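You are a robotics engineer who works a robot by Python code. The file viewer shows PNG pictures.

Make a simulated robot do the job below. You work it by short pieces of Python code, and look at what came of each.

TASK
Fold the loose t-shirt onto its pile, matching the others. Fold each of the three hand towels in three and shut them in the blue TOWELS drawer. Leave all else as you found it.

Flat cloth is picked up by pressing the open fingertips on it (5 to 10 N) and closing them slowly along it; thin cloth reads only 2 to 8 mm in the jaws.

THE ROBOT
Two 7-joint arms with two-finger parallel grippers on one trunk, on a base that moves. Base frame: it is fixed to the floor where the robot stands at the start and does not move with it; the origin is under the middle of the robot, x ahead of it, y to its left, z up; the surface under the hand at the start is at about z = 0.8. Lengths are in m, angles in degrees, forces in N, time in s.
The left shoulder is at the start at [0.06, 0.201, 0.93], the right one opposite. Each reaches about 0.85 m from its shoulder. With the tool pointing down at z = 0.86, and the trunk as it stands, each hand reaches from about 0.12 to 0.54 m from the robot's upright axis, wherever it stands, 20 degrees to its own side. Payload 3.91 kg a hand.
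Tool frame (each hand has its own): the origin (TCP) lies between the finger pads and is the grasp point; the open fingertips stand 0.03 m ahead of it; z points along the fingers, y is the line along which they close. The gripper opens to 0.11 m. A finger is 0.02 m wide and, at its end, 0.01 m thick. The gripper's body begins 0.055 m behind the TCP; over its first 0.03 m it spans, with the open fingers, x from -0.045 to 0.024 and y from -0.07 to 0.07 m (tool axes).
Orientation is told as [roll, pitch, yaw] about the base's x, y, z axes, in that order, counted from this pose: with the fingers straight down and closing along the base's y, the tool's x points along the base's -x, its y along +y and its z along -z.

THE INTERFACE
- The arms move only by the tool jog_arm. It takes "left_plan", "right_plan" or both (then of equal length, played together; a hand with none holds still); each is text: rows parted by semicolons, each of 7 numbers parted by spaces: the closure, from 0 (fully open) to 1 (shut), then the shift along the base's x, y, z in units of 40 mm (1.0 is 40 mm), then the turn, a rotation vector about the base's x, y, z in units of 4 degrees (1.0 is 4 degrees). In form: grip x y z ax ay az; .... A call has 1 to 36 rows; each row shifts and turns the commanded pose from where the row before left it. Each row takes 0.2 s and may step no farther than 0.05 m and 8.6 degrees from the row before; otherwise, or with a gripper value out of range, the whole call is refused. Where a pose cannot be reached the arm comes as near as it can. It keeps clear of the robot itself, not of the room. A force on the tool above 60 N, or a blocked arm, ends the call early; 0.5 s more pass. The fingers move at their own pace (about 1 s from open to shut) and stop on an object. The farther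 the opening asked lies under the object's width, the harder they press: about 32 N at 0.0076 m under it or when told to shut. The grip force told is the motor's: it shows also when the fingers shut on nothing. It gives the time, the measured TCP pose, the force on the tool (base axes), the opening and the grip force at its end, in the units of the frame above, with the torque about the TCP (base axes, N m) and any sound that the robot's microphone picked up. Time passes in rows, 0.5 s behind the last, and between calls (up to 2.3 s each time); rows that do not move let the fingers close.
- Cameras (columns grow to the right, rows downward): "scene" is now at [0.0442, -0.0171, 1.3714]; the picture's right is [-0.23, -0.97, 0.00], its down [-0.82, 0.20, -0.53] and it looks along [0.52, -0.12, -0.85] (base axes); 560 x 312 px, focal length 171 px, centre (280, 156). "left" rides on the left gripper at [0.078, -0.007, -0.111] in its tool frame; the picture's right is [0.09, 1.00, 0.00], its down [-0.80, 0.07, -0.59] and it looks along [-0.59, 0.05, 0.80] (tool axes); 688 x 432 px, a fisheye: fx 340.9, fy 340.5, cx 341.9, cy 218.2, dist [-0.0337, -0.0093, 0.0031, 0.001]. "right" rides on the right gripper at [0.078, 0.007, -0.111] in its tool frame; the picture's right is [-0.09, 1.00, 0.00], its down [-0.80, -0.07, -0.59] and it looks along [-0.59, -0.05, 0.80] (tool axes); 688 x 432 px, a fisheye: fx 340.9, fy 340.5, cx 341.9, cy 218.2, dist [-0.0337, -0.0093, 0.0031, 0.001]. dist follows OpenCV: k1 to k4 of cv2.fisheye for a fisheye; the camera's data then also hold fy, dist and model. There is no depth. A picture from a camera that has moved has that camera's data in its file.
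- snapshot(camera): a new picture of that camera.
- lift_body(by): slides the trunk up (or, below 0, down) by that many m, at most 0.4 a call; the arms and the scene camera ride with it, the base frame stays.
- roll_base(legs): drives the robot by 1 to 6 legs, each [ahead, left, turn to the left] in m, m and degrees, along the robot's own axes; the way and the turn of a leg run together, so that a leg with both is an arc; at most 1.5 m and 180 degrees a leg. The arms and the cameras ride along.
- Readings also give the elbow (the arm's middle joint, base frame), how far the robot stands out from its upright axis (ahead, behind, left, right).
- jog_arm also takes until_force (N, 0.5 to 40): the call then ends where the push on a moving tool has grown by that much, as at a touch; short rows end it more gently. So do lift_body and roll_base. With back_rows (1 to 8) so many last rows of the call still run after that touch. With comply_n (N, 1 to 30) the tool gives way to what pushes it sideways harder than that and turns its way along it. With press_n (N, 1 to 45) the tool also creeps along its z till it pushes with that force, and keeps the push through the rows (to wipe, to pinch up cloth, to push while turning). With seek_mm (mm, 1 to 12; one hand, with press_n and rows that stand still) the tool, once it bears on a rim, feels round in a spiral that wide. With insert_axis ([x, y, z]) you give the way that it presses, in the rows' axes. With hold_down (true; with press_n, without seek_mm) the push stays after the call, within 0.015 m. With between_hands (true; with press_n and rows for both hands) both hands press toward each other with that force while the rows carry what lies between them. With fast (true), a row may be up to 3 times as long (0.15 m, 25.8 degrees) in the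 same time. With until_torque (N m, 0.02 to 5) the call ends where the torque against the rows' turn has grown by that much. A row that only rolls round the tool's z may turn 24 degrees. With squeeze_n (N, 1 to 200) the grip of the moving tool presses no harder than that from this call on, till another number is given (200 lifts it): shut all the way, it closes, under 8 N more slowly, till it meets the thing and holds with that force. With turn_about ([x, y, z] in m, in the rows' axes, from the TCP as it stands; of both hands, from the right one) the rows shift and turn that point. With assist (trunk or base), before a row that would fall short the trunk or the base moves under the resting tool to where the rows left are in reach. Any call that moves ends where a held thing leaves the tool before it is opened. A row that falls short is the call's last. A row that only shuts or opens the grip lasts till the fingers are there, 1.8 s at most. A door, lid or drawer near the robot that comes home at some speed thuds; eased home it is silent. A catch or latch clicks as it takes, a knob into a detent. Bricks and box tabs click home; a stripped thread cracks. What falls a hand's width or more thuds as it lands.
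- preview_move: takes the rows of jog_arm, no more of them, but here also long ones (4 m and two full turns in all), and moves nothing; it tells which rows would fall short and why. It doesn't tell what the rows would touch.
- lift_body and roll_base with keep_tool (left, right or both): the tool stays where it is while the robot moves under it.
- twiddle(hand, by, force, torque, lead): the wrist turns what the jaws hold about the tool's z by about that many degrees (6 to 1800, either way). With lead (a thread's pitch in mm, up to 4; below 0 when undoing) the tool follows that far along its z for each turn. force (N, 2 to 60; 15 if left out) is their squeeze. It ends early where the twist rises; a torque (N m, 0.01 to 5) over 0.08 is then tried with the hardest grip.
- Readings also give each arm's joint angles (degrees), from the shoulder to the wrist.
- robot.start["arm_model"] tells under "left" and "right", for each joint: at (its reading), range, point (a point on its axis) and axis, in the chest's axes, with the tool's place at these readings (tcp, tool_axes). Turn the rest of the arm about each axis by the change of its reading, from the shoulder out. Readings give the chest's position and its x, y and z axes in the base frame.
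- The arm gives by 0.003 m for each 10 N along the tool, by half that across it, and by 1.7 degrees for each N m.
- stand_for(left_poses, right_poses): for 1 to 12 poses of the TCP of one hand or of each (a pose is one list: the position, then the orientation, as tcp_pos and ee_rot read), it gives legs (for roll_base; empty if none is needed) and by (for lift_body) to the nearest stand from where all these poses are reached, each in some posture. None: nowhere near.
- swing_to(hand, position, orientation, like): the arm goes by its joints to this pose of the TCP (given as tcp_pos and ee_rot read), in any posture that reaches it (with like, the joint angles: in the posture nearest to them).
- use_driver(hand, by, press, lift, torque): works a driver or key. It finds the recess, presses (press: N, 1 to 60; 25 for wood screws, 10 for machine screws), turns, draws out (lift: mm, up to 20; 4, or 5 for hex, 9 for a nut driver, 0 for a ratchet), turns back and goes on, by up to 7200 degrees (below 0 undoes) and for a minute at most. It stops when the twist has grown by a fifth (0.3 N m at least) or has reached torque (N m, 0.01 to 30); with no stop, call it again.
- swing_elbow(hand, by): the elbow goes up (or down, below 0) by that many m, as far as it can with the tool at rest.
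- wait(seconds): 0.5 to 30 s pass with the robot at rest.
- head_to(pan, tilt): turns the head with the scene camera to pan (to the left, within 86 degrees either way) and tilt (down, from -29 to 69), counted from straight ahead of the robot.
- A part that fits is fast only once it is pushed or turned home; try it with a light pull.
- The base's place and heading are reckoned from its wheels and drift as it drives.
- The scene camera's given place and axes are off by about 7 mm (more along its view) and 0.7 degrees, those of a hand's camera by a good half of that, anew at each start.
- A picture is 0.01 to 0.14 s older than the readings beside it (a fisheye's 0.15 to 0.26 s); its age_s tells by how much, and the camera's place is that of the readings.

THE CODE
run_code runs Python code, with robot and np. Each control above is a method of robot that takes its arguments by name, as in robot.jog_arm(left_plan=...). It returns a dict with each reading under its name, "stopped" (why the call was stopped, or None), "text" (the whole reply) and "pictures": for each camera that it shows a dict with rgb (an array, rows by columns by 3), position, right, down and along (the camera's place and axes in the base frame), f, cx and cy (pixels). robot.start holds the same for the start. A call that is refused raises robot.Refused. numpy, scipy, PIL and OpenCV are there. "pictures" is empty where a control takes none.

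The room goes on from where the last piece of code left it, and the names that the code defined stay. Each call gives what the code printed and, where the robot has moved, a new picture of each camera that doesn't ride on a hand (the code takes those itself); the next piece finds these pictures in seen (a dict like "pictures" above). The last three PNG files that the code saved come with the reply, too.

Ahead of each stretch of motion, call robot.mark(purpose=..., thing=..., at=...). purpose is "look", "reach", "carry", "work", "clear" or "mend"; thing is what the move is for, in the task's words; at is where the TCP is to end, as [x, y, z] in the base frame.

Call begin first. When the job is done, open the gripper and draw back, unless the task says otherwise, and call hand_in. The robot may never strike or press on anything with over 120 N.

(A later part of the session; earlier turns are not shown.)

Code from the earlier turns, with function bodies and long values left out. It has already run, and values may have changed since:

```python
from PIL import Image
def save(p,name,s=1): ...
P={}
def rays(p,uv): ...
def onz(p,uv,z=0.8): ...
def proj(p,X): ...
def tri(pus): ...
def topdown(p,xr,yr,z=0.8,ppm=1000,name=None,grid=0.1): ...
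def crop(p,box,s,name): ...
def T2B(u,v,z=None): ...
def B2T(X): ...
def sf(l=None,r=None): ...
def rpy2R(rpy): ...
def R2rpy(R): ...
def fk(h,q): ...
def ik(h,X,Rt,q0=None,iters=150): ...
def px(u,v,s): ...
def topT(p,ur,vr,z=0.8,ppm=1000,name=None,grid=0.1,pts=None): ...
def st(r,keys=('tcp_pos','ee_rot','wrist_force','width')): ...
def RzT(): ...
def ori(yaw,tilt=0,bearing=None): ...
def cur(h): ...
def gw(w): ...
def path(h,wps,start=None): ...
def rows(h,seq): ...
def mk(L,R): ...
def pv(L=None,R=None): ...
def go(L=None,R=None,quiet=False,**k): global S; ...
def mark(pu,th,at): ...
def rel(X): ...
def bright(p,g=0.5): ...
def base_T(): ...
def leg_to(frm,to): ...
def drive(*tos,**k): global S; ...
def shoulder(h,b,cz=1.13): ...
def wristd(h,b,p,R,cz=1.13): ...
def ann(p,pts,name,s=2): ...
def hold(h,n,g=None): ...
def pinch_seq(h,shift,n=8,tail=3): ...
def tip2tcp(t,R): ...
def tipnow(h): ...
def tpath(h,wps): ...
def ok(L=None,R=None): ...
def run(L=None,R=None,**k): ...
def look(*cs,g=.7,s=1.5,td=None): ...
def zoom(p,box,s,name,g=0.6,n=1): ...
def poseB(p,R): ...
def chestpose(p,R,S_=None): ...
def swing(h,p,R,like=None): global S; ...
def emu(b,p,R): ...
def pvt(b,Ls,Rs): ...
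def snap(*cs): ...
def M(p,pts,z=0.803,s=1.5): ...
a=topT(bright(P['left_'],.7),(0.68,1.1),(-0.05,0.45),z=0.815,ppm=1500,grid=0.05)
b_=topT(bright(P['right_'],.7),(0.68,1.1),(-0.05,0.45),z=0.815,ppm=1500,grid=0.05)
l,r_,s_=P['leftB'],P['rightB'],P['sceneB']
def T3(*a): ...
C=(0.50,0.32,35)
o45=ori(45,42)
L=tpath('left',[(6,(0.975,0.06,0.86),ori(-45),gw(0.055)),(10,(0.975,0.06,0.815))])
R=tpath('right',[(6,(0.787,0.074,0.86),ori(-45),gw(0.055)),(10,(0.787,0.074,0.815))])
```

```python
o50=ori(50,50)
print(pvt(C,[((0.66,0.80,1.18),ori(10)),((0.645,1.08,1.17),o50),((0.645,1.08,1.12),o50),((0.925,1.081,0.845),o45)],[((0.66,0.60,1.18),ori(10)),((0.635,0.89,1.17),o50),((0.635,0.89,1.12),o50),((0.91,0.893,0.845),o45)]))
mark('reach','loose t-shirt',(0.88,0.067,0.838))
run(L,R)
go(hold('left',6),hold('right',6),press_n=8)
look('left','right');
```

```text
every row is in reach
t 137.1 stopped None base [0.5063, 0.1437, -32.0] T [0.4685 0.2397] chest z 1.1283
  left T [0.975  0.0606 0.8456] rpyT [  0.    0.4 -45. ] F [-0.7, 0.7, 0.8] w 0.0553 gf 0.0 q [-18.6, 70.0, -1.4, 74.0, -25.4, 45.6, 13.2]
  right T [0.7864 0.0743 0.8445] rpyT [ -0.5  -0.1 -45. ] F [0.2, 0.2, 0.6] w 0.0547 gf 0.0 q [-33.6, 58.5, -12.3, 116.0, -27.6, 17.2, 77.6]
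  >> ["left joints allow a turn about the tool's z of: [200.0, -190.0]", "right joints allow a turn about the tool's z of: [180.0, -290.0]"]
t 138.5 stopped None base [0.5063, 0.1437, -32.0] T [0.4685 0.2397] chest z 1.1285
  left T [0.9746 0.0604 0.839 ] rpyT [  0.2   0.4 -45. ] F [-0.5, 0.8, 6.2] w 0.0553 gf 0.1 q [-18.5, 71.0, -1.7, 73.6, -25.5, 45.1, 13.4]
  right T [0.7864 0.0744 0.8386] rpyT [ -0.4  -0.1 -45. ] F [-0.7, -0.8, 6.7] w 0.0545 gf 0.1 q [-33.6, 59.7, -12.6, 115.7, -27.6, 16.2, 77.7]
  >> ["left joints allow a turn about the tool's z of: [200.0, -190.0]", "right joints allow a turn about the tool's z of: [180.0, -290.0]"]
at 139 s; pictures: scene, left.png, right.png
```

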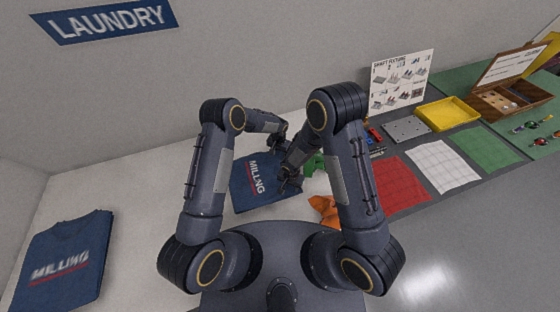

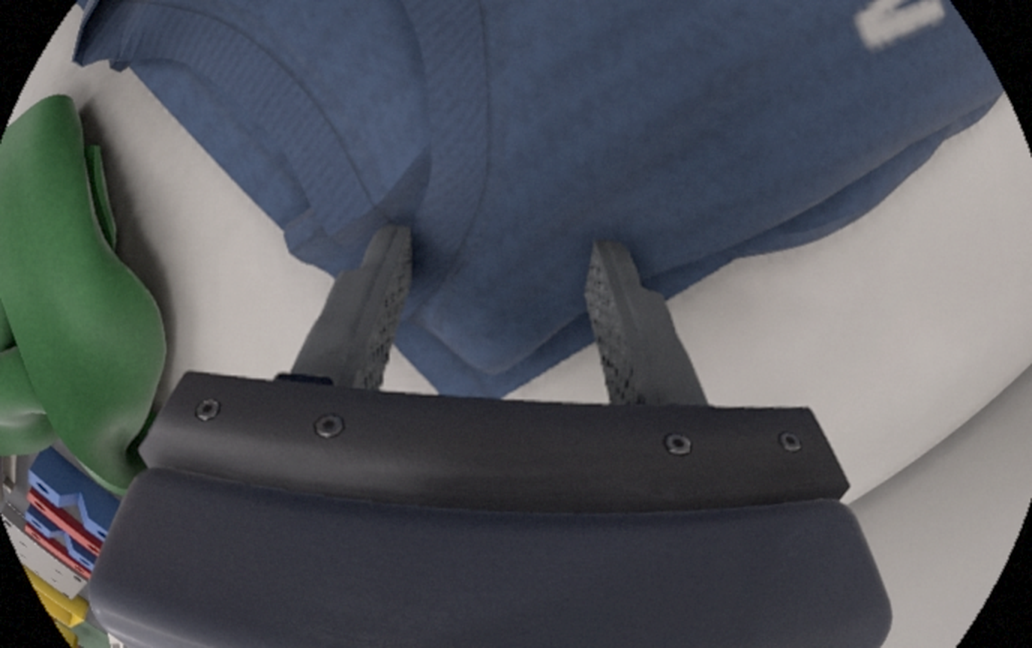

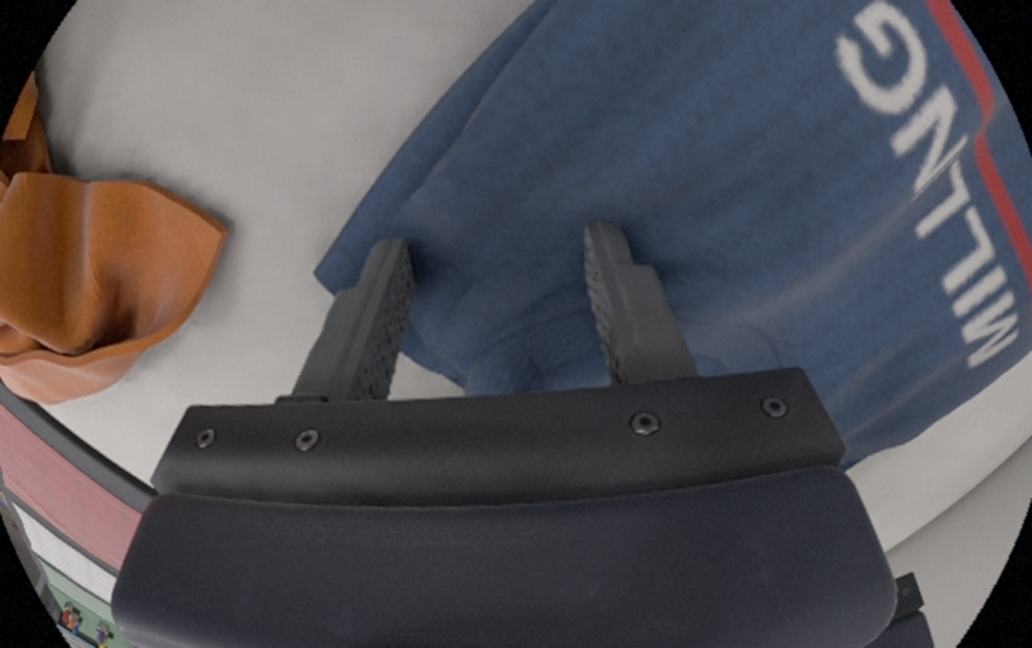

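```python
mark('carry','loose t-shirt',(0.88,0.33,1.17))
go(hold('left',2)+pinch_seq('left',(0,0),n=10,tail=4),hold('right',2)+pinch_seq('right',(0.012,0.012),n=10,tail=4),press_n=9)
tl,tr=tipnow('left'),tipnow('right')
L=tpath('left',[(2,None),(8,tl+[0,0.045,0.055])]); R=tpath('right',[(2,None),(8,tr+[0,0.035,0.055])])
run(L,R)
look('left','right');
```

```text
t 142.4 stopped None base [0.5063, 0.1437, -32.0] T [0.4685 0.2397] chest z 1.1284
  left T [0.9753 0.06   0.8386] rpyT [  0.3   0.1 -44.8] F [0.6, 1.5, 8.6] w 0.0079 gf 8.9 q [-18.6, 71.0, -1.8, 73.6, -25.6, 44.7, 13.6]
  right T [0.7979 0.0848 0.838 ] rpyT [ -0.3   0.1 -44.8] F [-1.3, -1.8, 8.4] w 0.0074 gf 11.6 q [-33.6, 60.6, -11.2, 112.9, -26.6, 18.4, 77.5]
  >> ["left joints allow a turn about the tool's z of: [200.0, -180.0]", "right joints allow a turn about the tool's z of: [170.0, -290.0]"]
t 144.6 stopped None base [0.5063, 0.1437, -32.0] T [0.4685 0.2397] chest z 1.1283
  left T [0.9745 0.1056 0.8897] rpyT [  0.1   0.1 -44.8] F [-0.4, -0.1, -0.1] w 0.0074 gf 7.2 q [-16.8, 59.8, -1.9, 83.8, -25.6, 45.0, 11.2]
  right T [0.7989 0.1206 0.8898] rpyT [ -0.2   0.1 -44.8] F [0.6, 0.0, 0.2] w 0.0072 gf 10.4 q [-39.1, 53.8, -8.2, 113.2, -22.9, 26.6, 79.4]
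  >> ["left joints allow a turn about the tool's z of: [200.0, -200.0]", "right joints allow a turn about the tool's z of: [170.0, -290.0]"]
at 145 s; pictures: scene, left.png, right.png
```

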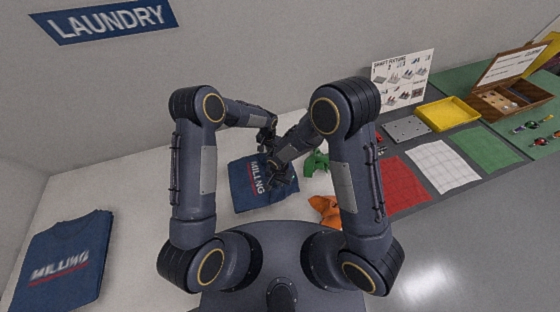

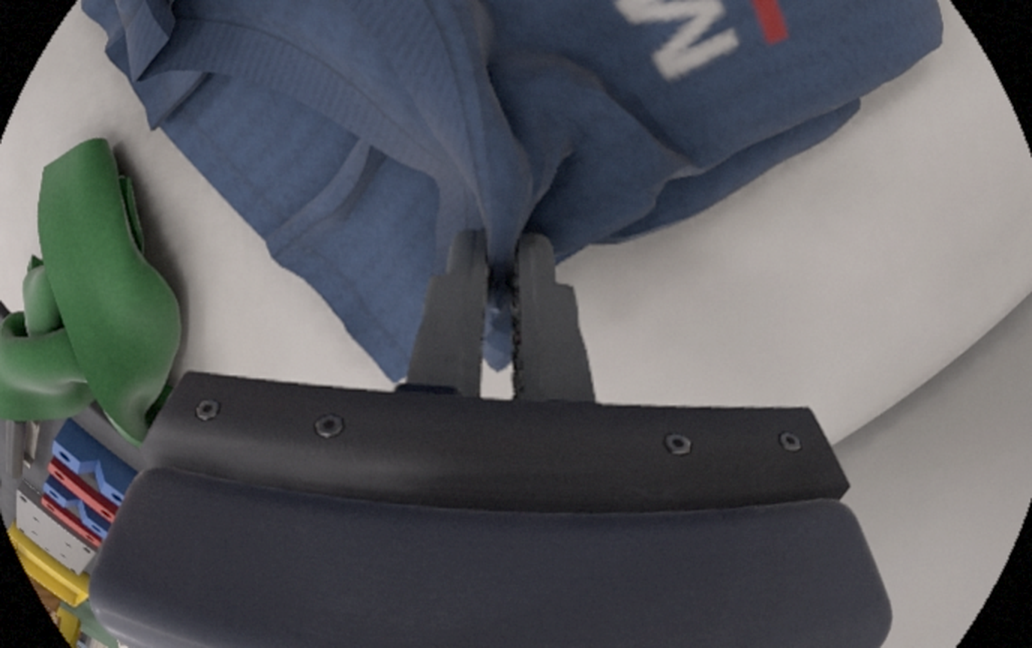

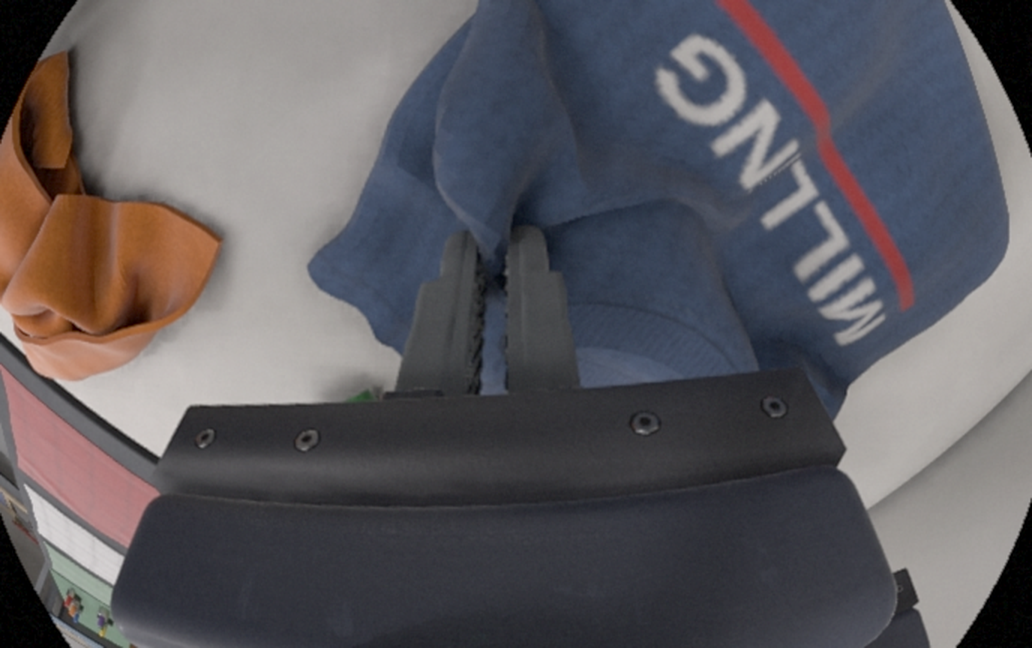

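```python
print(M(P['left_'],[(400,387),(270,250),(160,127)],0.804),M(P['right_'],[(308,268)],0.804))
print(M(P['leftB'],[(450,224)],0.804),M(P['rightB'],[(409,111)],0.804))
zoom(P['left_'],(60,0,600,280),2.5,'c1.png',g=.7);zoom(P['right_'],(180,0,600,280),3,'c2.png',g=.7)
```

```text
[[ 1.0204 -0.0055  0.804 ]
 [ 0.9209  0.0078  0.804 ]
 [ 0.8364  0.0151  0.804 ]] [[0.7497 0.0353 0.804 ]]
[[1.0194 0.0033 0.804 ]] [[0.7401 0.0264 0.804 ]]
at 145 s; pictures: c1.png, c2.png
```

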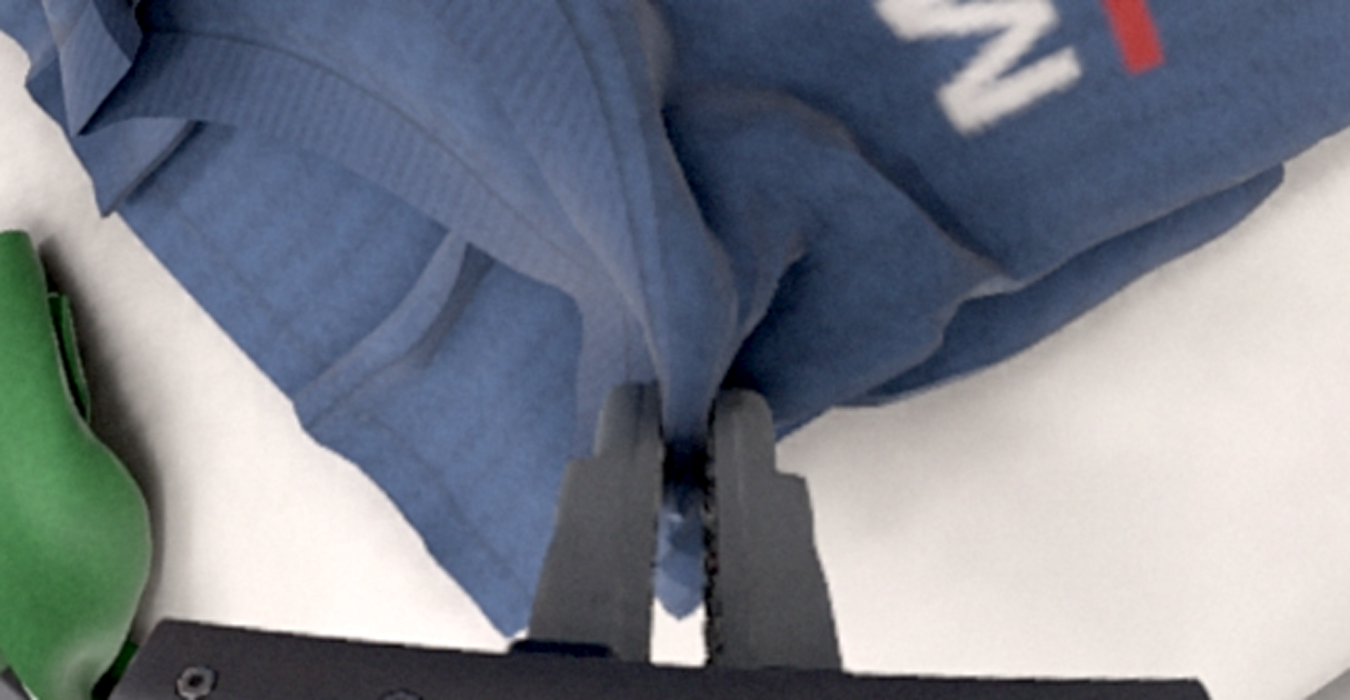

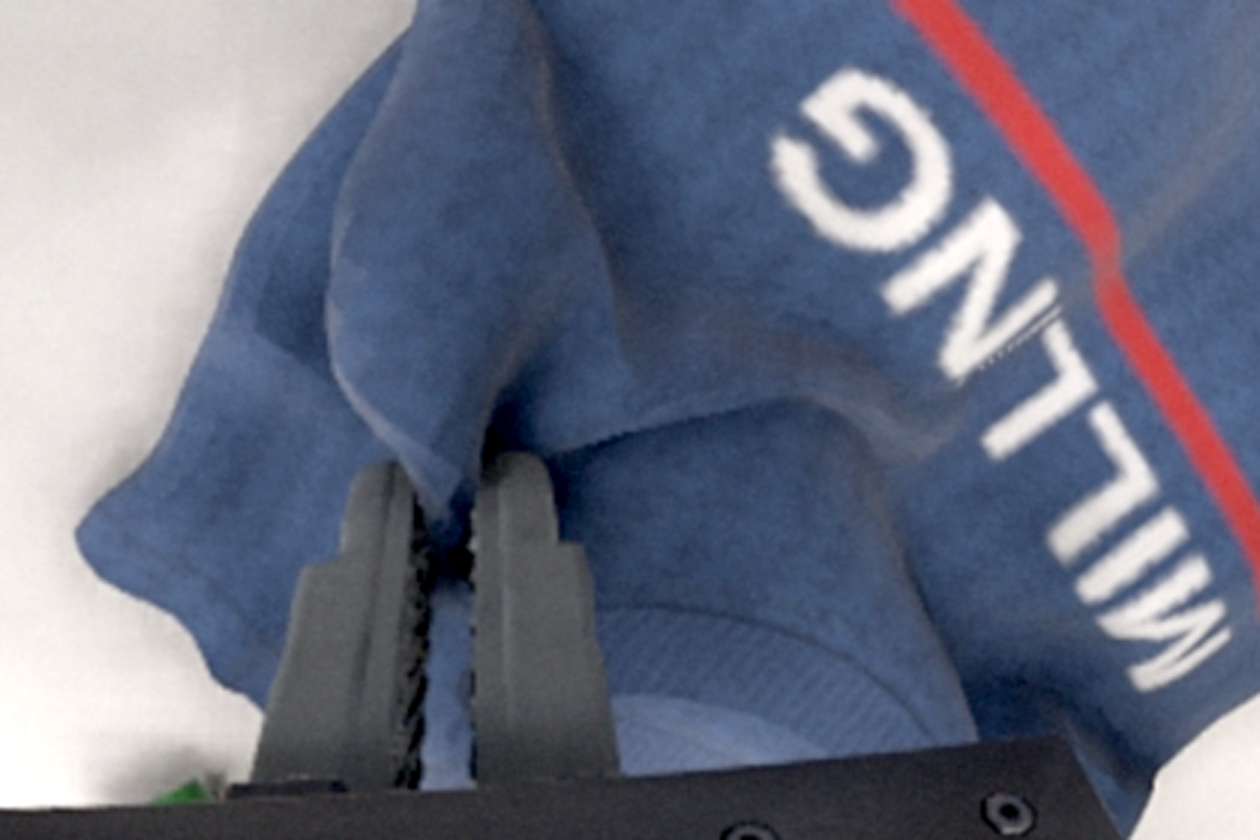

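```python
mark('mend','loose t-shirt',(0.88,0.05,0.84))
L=tpath('left',[(7,(0.976,0.06,0.816)),(11,(0.976,0.06,0.816),None,gw(0.058)),(13,None),(16,(0.977,0.058,0.86)),(23,(0.99,0.04,0.89),ori(0,8,90),gw(0.05))])
R=tpath('right',[(7,(0.795,0.082,0.816)),(11,(0.788,0.075,0.816),None,gw(0.058)),(13,None),(16,(0.787,0.073,0.86)),(23,(0.775,0.055,0.89),ori(-15,8,75),gw(0.05))])
run(L,R)
look('left','right','scene',td=((0.5,1.3),(-0.3,0.9)));
```

```text
t 150.1 stopped None base [0.5063, 0.1437, -32.0] T [0.4685 0.2397] chest z 1.1283
  left T [0.9899 0.0355 0.9193] rpyT [ 7.9  0.  -0.2] F [0.6, 1.1, 0.1] w 0.049 gf 0.0 q [-29.2, 70.0, -12.3, 61.3, -13.7, 63.7, 52.3]
  right T [0.7739 0.0506 0.9199] rpyT [  7.9  -0.3 -15.2] F [0.4, 0.2, -0.1] w 0.0508 gf 0.1 q [-16.6, 40.2, 2.1, 123.0, -32.2, 24.5, 43.0]
  >> ["left joints allow a turn about the tool's z of: [240.0, -150.0]", "right joints allow a turn about the tool's z of: [220.0, -250.0]"]
at 150 s; pictures: scene, left.png, right.png, scene.png
```

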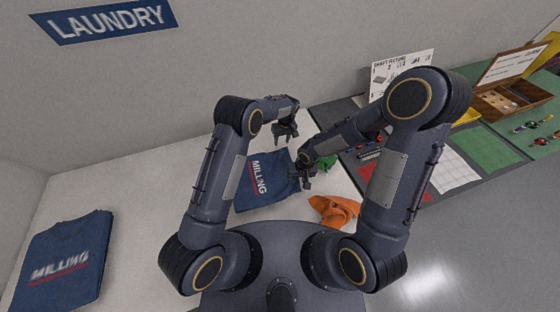

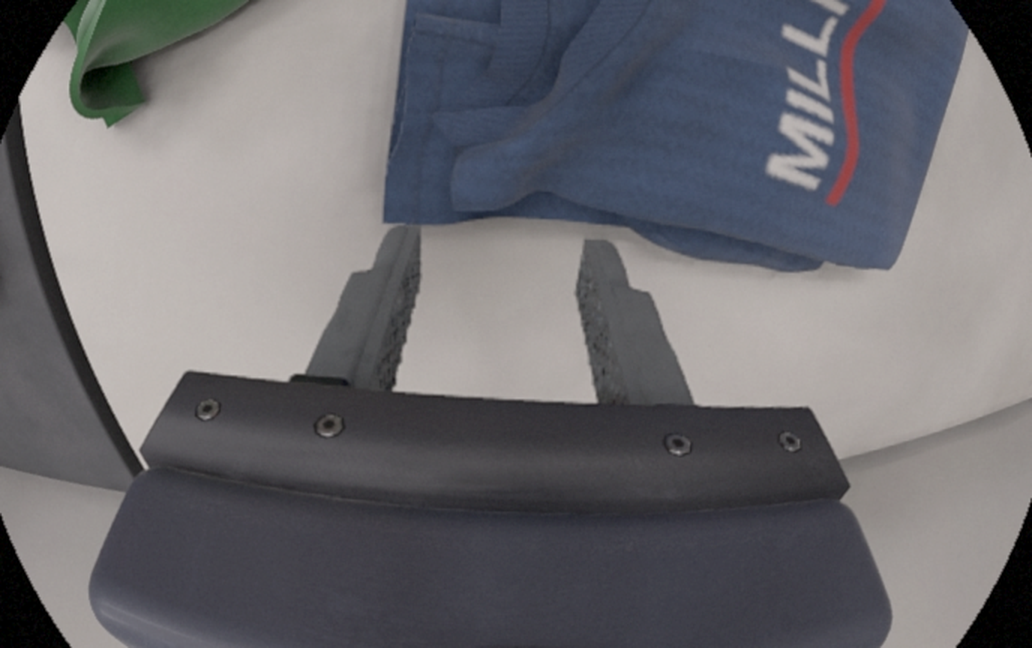

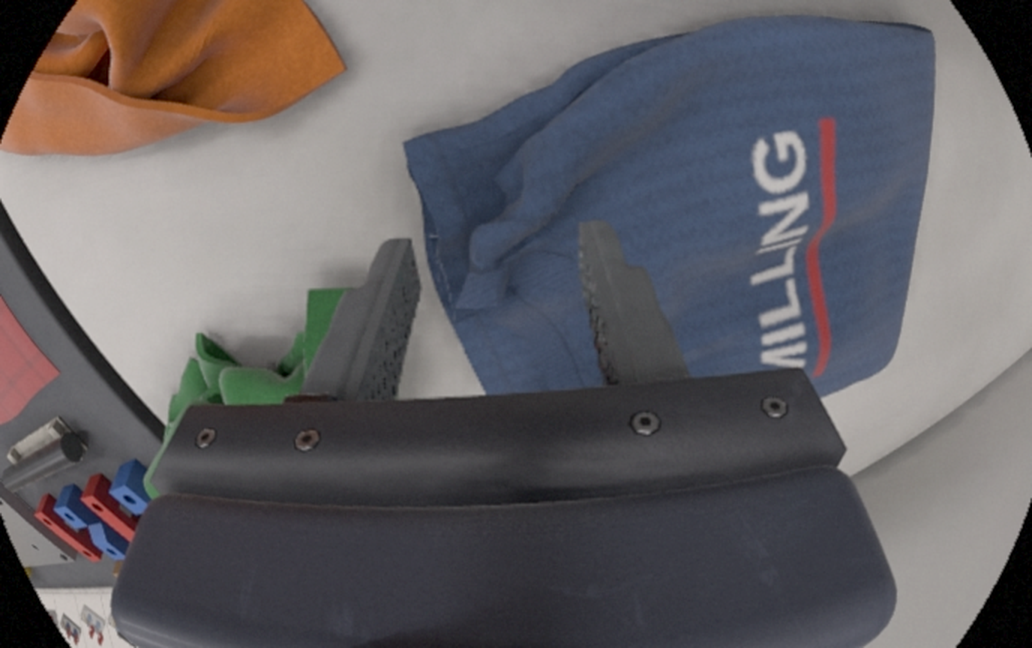

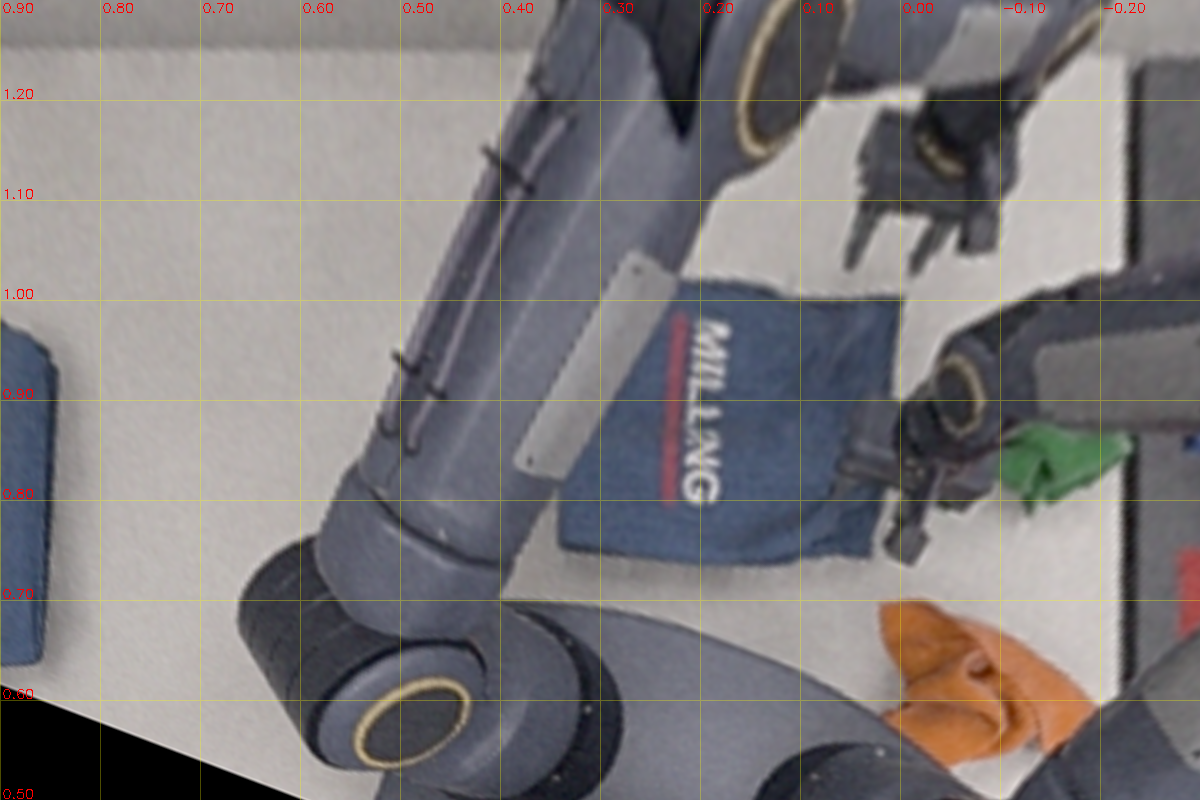

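```python
def tz(p,ur,vr,z,ppm=3000,grid=0.02,pts=None):
    q=dict(p); im=p['rgb'].astype(np.float32); q['rgb']=(np.clip((im-20)/140,0,1)**0.8*255).astype(np.uint8)
    return topT(q,ur,vr,z=z,ppm=ppm,grid=grid,pts=pts)
a=tz(P['left_'],(0.88,1.06),(-0.04,0.18),0.81); b_=tz(P['right_'],(0.70,0.88),(-0.02,0.20),0.81)
Image.fromarray(np.hstack([a,b_])).save('td.png')
```

```text
at 150 s; pictures: td.png
```

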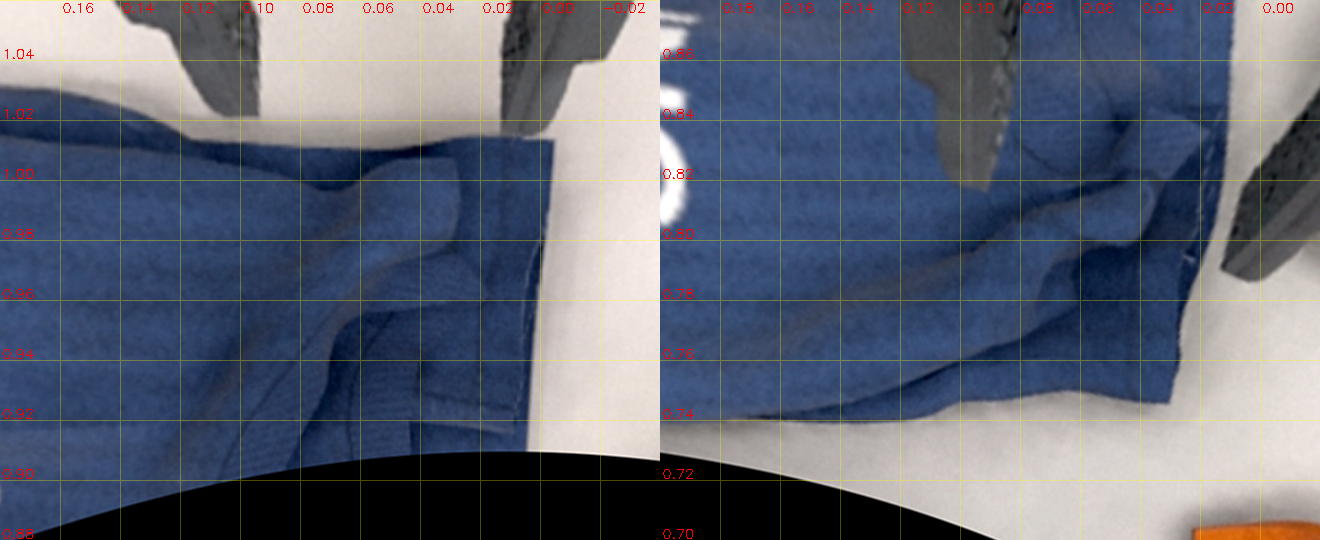

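```python
def step_pose(Pin,dang,yaw,w,dz):
    d=np.array([np.cos(np.radians(dang)),np.sin(np.radians(dang)),0]); th=np.arcsin(min(0.3,dz/(w+0.005)))
    a=d*np.cos(th)+np.array([0,0,np.sin(th)]); R=ori(yaw,np.degrees(th),dang)
    return np.array(Pin)-a*w/2,R
def step_pinch(h,dang,yaw,w0,dz,wend=0.013,n=11,tail=4,frac=1.0):
    tp=tipnow(h); t0,R0_=step_pose((0,0,0),dang,yaw,w0,dz); Pin=tp-t0; out=[]
    d=np.array([np.cos(np.radians(dang)),np.sin(np.radians(dang)),0])
    for i in range(1,n+tail+1):
        wc=w0*(1-min(1,i/n)); wa=max(wend,w0*(1-min(1,max(0,i-1)/n)))
        t,R=step_pose(Pin-d*(w0-wa)*(1-frac),dang,yaw,wa,dz); out.append((tip2tcp(t,R),R,gw(wc)))
    return out
tl,Rl=step_pose((0.98,0.072,0.817),90,0,0.056,0.0045); tr,Rr=step_pose((0.805,0.085,0.817),45,-45,0.056,0.0045)
mark('reach','loose t-shirt',(0.88,0.055,0.838))
run(tpath('left',[(4,tl+[0,0,0.035],Rl,gw(0.056)),(8,tl)]),tpath('right',[(4,tr+[0,0,0.035],Rr,gw(0.056)),(8,tr)]))
go(hold('left',6),hold('right',6),press_n=8)
look('left','right');
```

```text
t 152.2 stopped None base [0.5063, 0.1437, -32.0] T [0.4685 0.2397] chest z 1.129
  left T [0.9804 0.0416 0.8448] rpyT [ 4.5  0.1 -0.1] F [0.0, 0.4, 0.1] w 0.0549 gf 0.1 q [-26.4, 75.1, -11.8, 65.8, -13.3, 51.1, 52.6]
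  right T [0.7828 0.0642 0.8445] rpyT [  4.1  -0.1 -45. ] F [0.2, 0.0, 0.2] w 0.0547 gf 0.1 q [-31.0, 56.9, -13.4, 119.4, -26.8, 10.2, 73.6]
  >> ["left joints allow a turn about the tool's z of: [250.0, -140.0]", "right joints allow a turn about the tool's z of: [190.0, -290.0]"]
t 153.7 stopped None base [0.5063, 0.1437, -32.0] T [0.4685 0.2397] chest z 1.1291
  left T [0.9802 0.0418 0.8374] rpyT [ 4.3  0.  -0.1] F [-0.2, -0.4, 8.1] w 0.0549 gf 0.3 q [-26.1, 75.9, -11.8, 65.6, -13.3, 50.2, 52.6]
  right T [0.7831 0.0644 0.8364] rpyT [  4.1  -0.1 -45. ] F [-0.1, -0.3, 8.5] w 0.0547 gf 0.0 q [-31.0, 58.6, -13.8, 118.9, -26.8, 9.0, 73.7]
  >> ["left joints allow a turn about the tool's z of: [250.0, -140.0]", "right joints allow a turn about the tool's z of: [190.0, -290.0]"]
at 154 s; pictures: scene, left.png, right.png
```

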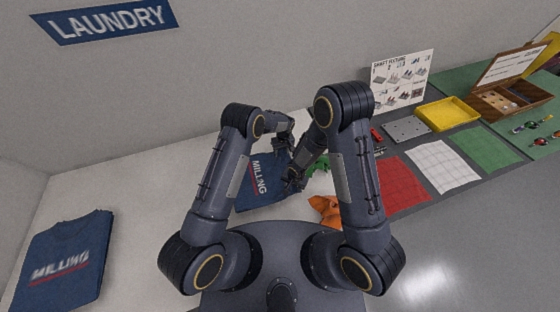

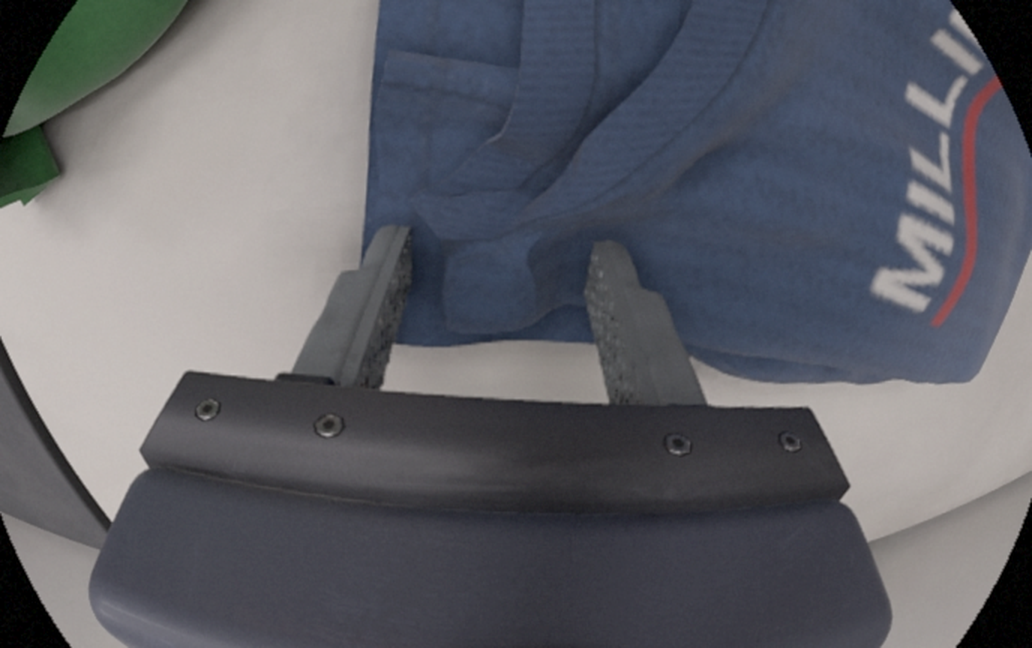

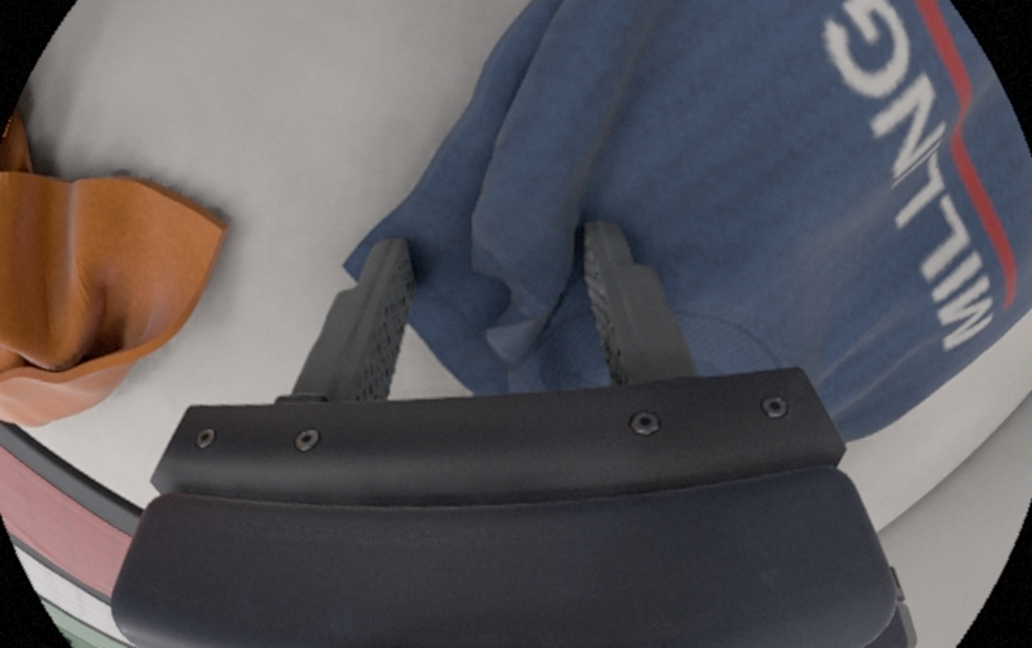

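```python
mark('carry','loose t-shirt',(0.88,0.2,1.17))
L=step_pinch('left',90,0,0.055,0.0045); R=step_pinch('right',45,-45,0.055,0.0045)
run(L,R,press_n=8)
tl,tr=tipnow('left'),tipnow('right')
L=tpath('left',[(2,None),(8,tl+[0,0.012,0.06])]); R=tpath('right',[(2,None),(8,tr+[0,0.012,0.06])])
run(L,R)
look('left','right');
```

```text
t 156.9 stopped None base [0.5063, 0.1437, -32.0] T [0.4685 0.2397] chest z 1.129
  left T [0.9809 0.057  0.8391] rpyT [14.2  0.2  0.2] F [0.1, -1.0, 7.5] w 0.0104 gf 31.7 q [-28.5, 79.4, -15.2, 60.3, -14.9, 60.5, 54.7]
  right T [0.7941 0.0751 0.8367] rpyT [ 14.4   0.2 -44.8] F [-1.2, -1.0, 7.9] w 0.0086 gf 17.3 q [-25.4, 57.7, -11.0, 121.4, -28.2, -2.1, 70.8]
  >> ["left joints allow a turn about the tool's z of: [250.0, -130.0]", "right joints allow a turn about the tool's z of: [220.0, -300.0]"]
t 159.1 stopped None base [0.5063, 0.1437, -32.0] T [0.4685 0.2397] chest z 1.1289
  left T [0.9801 0.0703 0.8959] rpyT [14.2  0.3  0.2] F [0.1, 0.5, -0.3] w 0.0097 gf 31.5 q [-30.2, 71.1, -15.6, 65.9, -14.9, 63.3, 53.5]
  right T [0.7944 0.0875 0.8945] rpyT [ 14.5   0.2 -44.6] F [0.6, 0.0, -0.3] w 0.0086 gf 17.6 q [-27.5, 47.2, -7.2, 123.8, -25.9, 7.2, 71.2]
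  >> ["left joints allow a turn about the tool's z of: [250.0, -140.0]", "right joints allow a turn about the tool's z of: [190.0, -290.0]"]
at 159 s; pictures: scene, left.png, right.png
```

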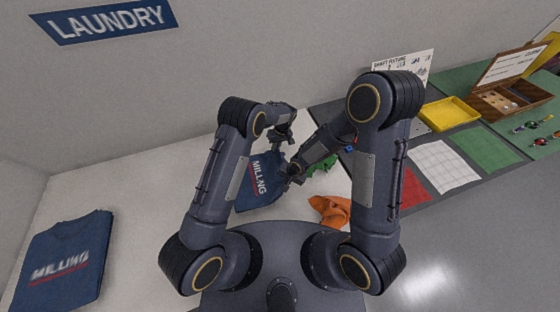

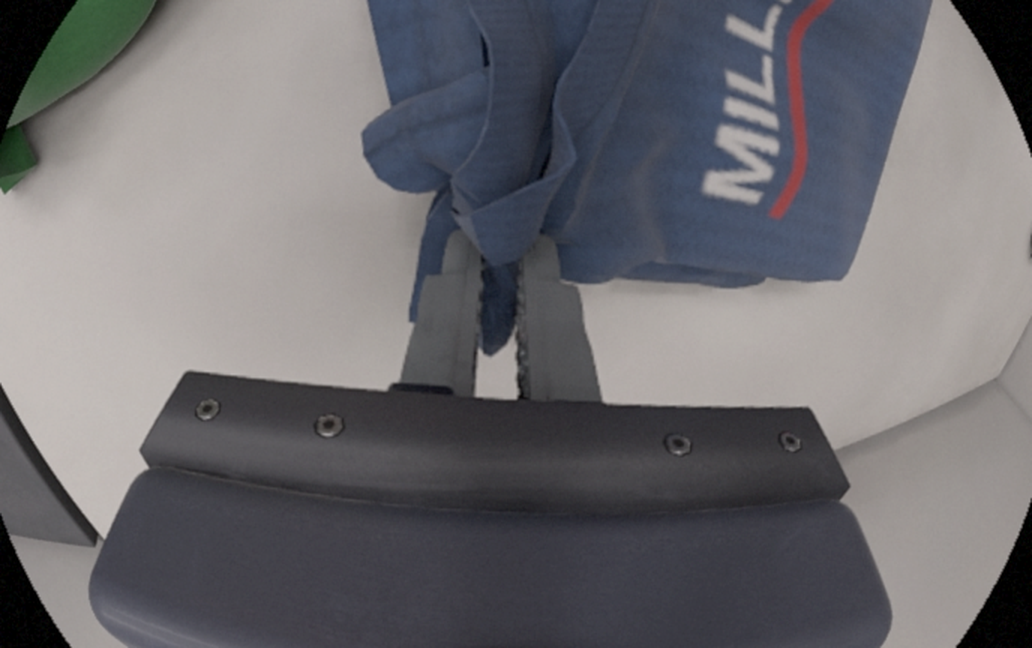

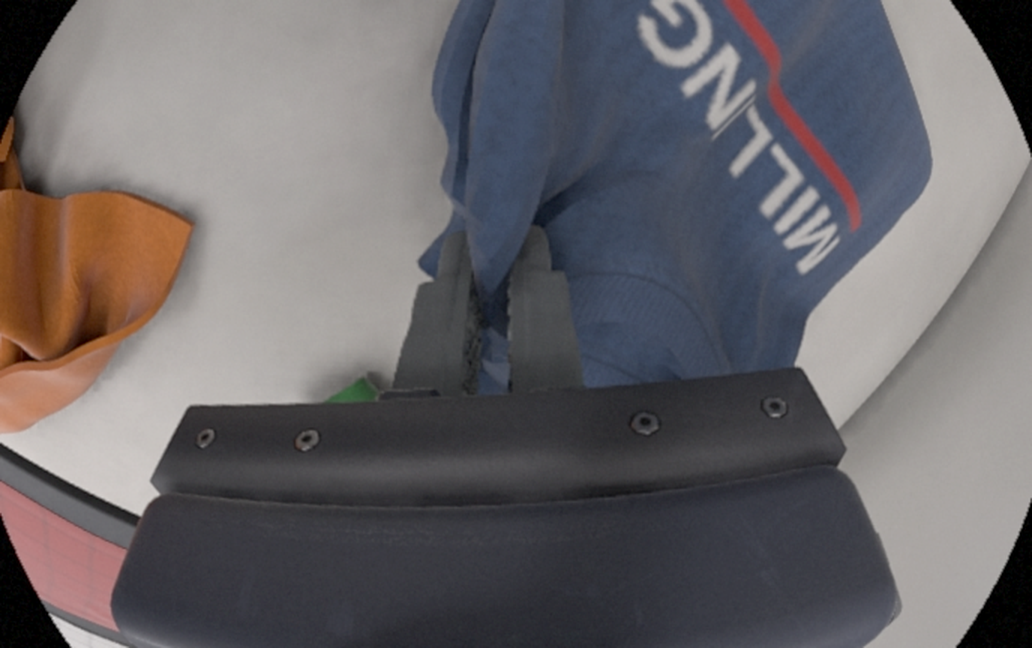

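```python
tl,tr=tipnow('left'),tipnow('right')
L=tpath('left',[(7,(0.984,0.12,1.02),ori(-8,10,40)),(15,(0.986,0.24,1.17),ori(-18,20,-10))])
R=tpath('right',[(7,(0.792,0.135,1.02),ori(-43,10,0)),(15,(0.79,0.255,1.17),ori(-40,20,-30))])
run(L,R)
look('left','right','scene');
```

```text
t 163.8 stopped None base [0.5063, 0.1437, -32.0] T [0.4685 0.2397] chest z 1.1294
  left T [0.9758 0.2417 1.1971] rpyT [  3.3 -19.8 -18.2] F [-1.3, 0.3, -0.9] w 0.0094 gf 30.0 q [-34.8, 12.3, -17.9, 96.5, -28.1, 61.8, 28.5]
  right T [0.7814 0.2603 1.198 ] rpyT [  3.8 -19.7 -40.8] F [1.5, -0.3, -0.2] w 0.0086 gf 17.6 q [-70.7, 30.6, -2.0, 90.7, -26.8, 74.9, 95.5]
  >> ["left joints allow a turn about the tool's z of: [200.0, -150.0]", "right joints allow a turn about the tool's z of: [100.0, -290.0]"]
at 164 s; pictures: scene, left.png, right.png, scene.png
```

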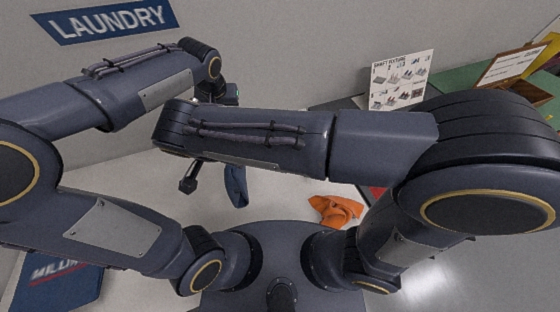

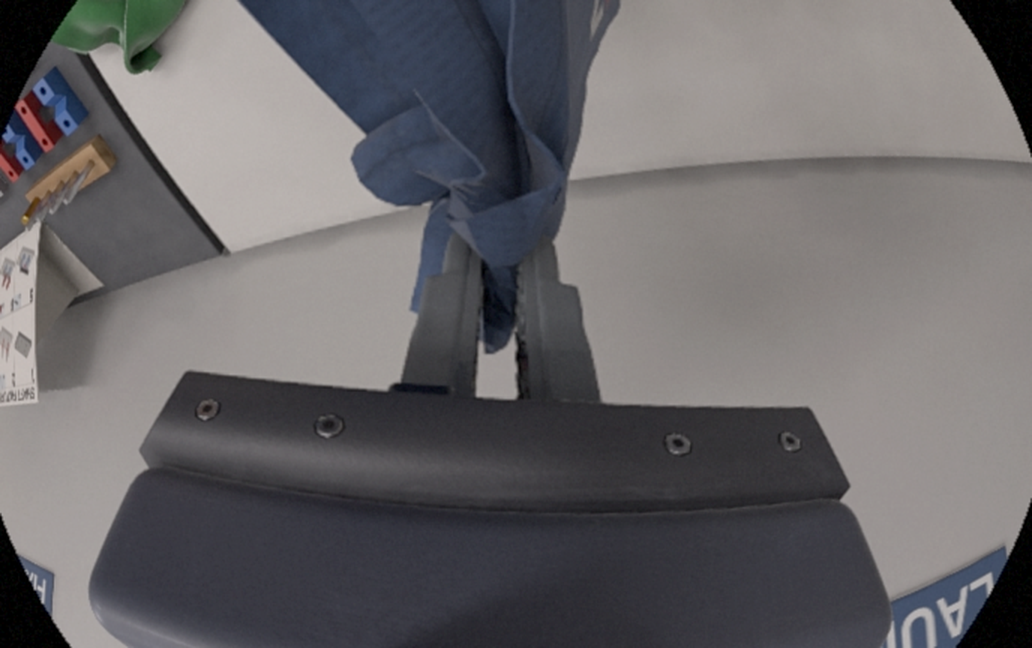

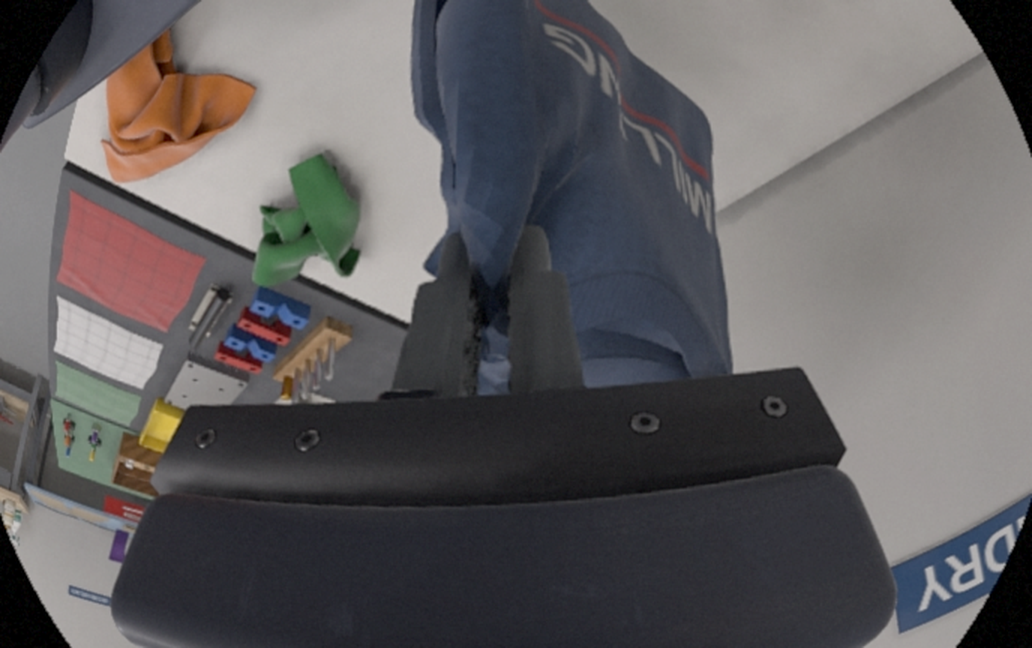

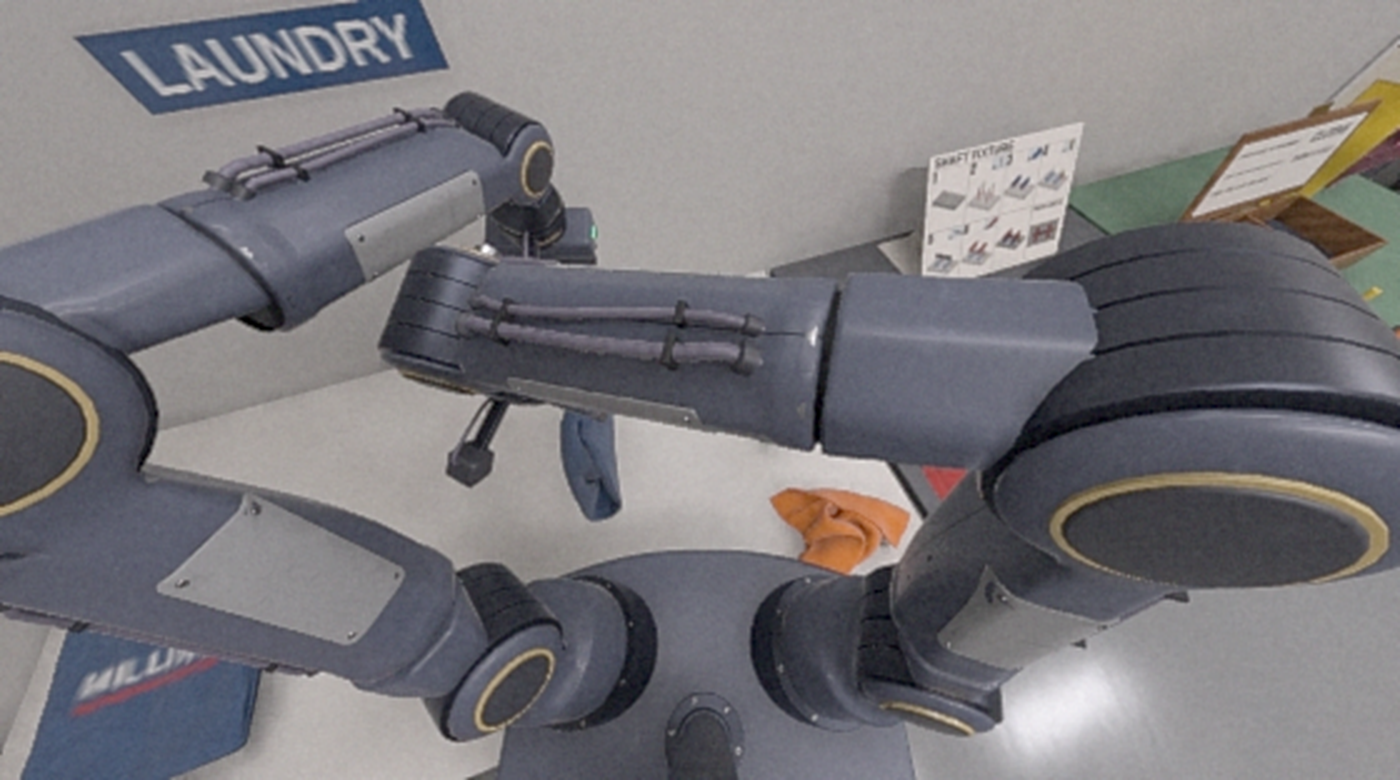

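```python
mark('carry','loose t-shirt',(0.91,0.985,0.87))
drive(C)
print(tipnow('left'),tipnow('right'))
look('left','right','scene',td=((0.4,1.3),(0.3,1.3)));
```

```text
t 167.0 stopped None base [0.5498, 0.2176, 22.9] T [0.4968 0.3207] chest z 1.1294
  left T [0.7934 0.7357 1.1972] rpyT [  3.3 -19.8  36. ] F [-1.1, -0.9, -0.9] w 0.009 gf 28.5 q [-34.7, 12.3, -17.9, 96.5, -28.0, 61.7, 28.2]
  right T [0.6657 0.588  1.1982] rpyT [  3.7 -19.7  13.8] F [0.9, 1.1, -0.3] w 0.0083 gf 17.0 q [-70.7, 30.6, -2.0, 90.7, -26.8, 74.9, 95.5]
[0.8006 0.7431 1.169 ] [0.675  0.5923 1.17  ]
at 167 s; pictures: scene, left.png, right.png, scene.png
```

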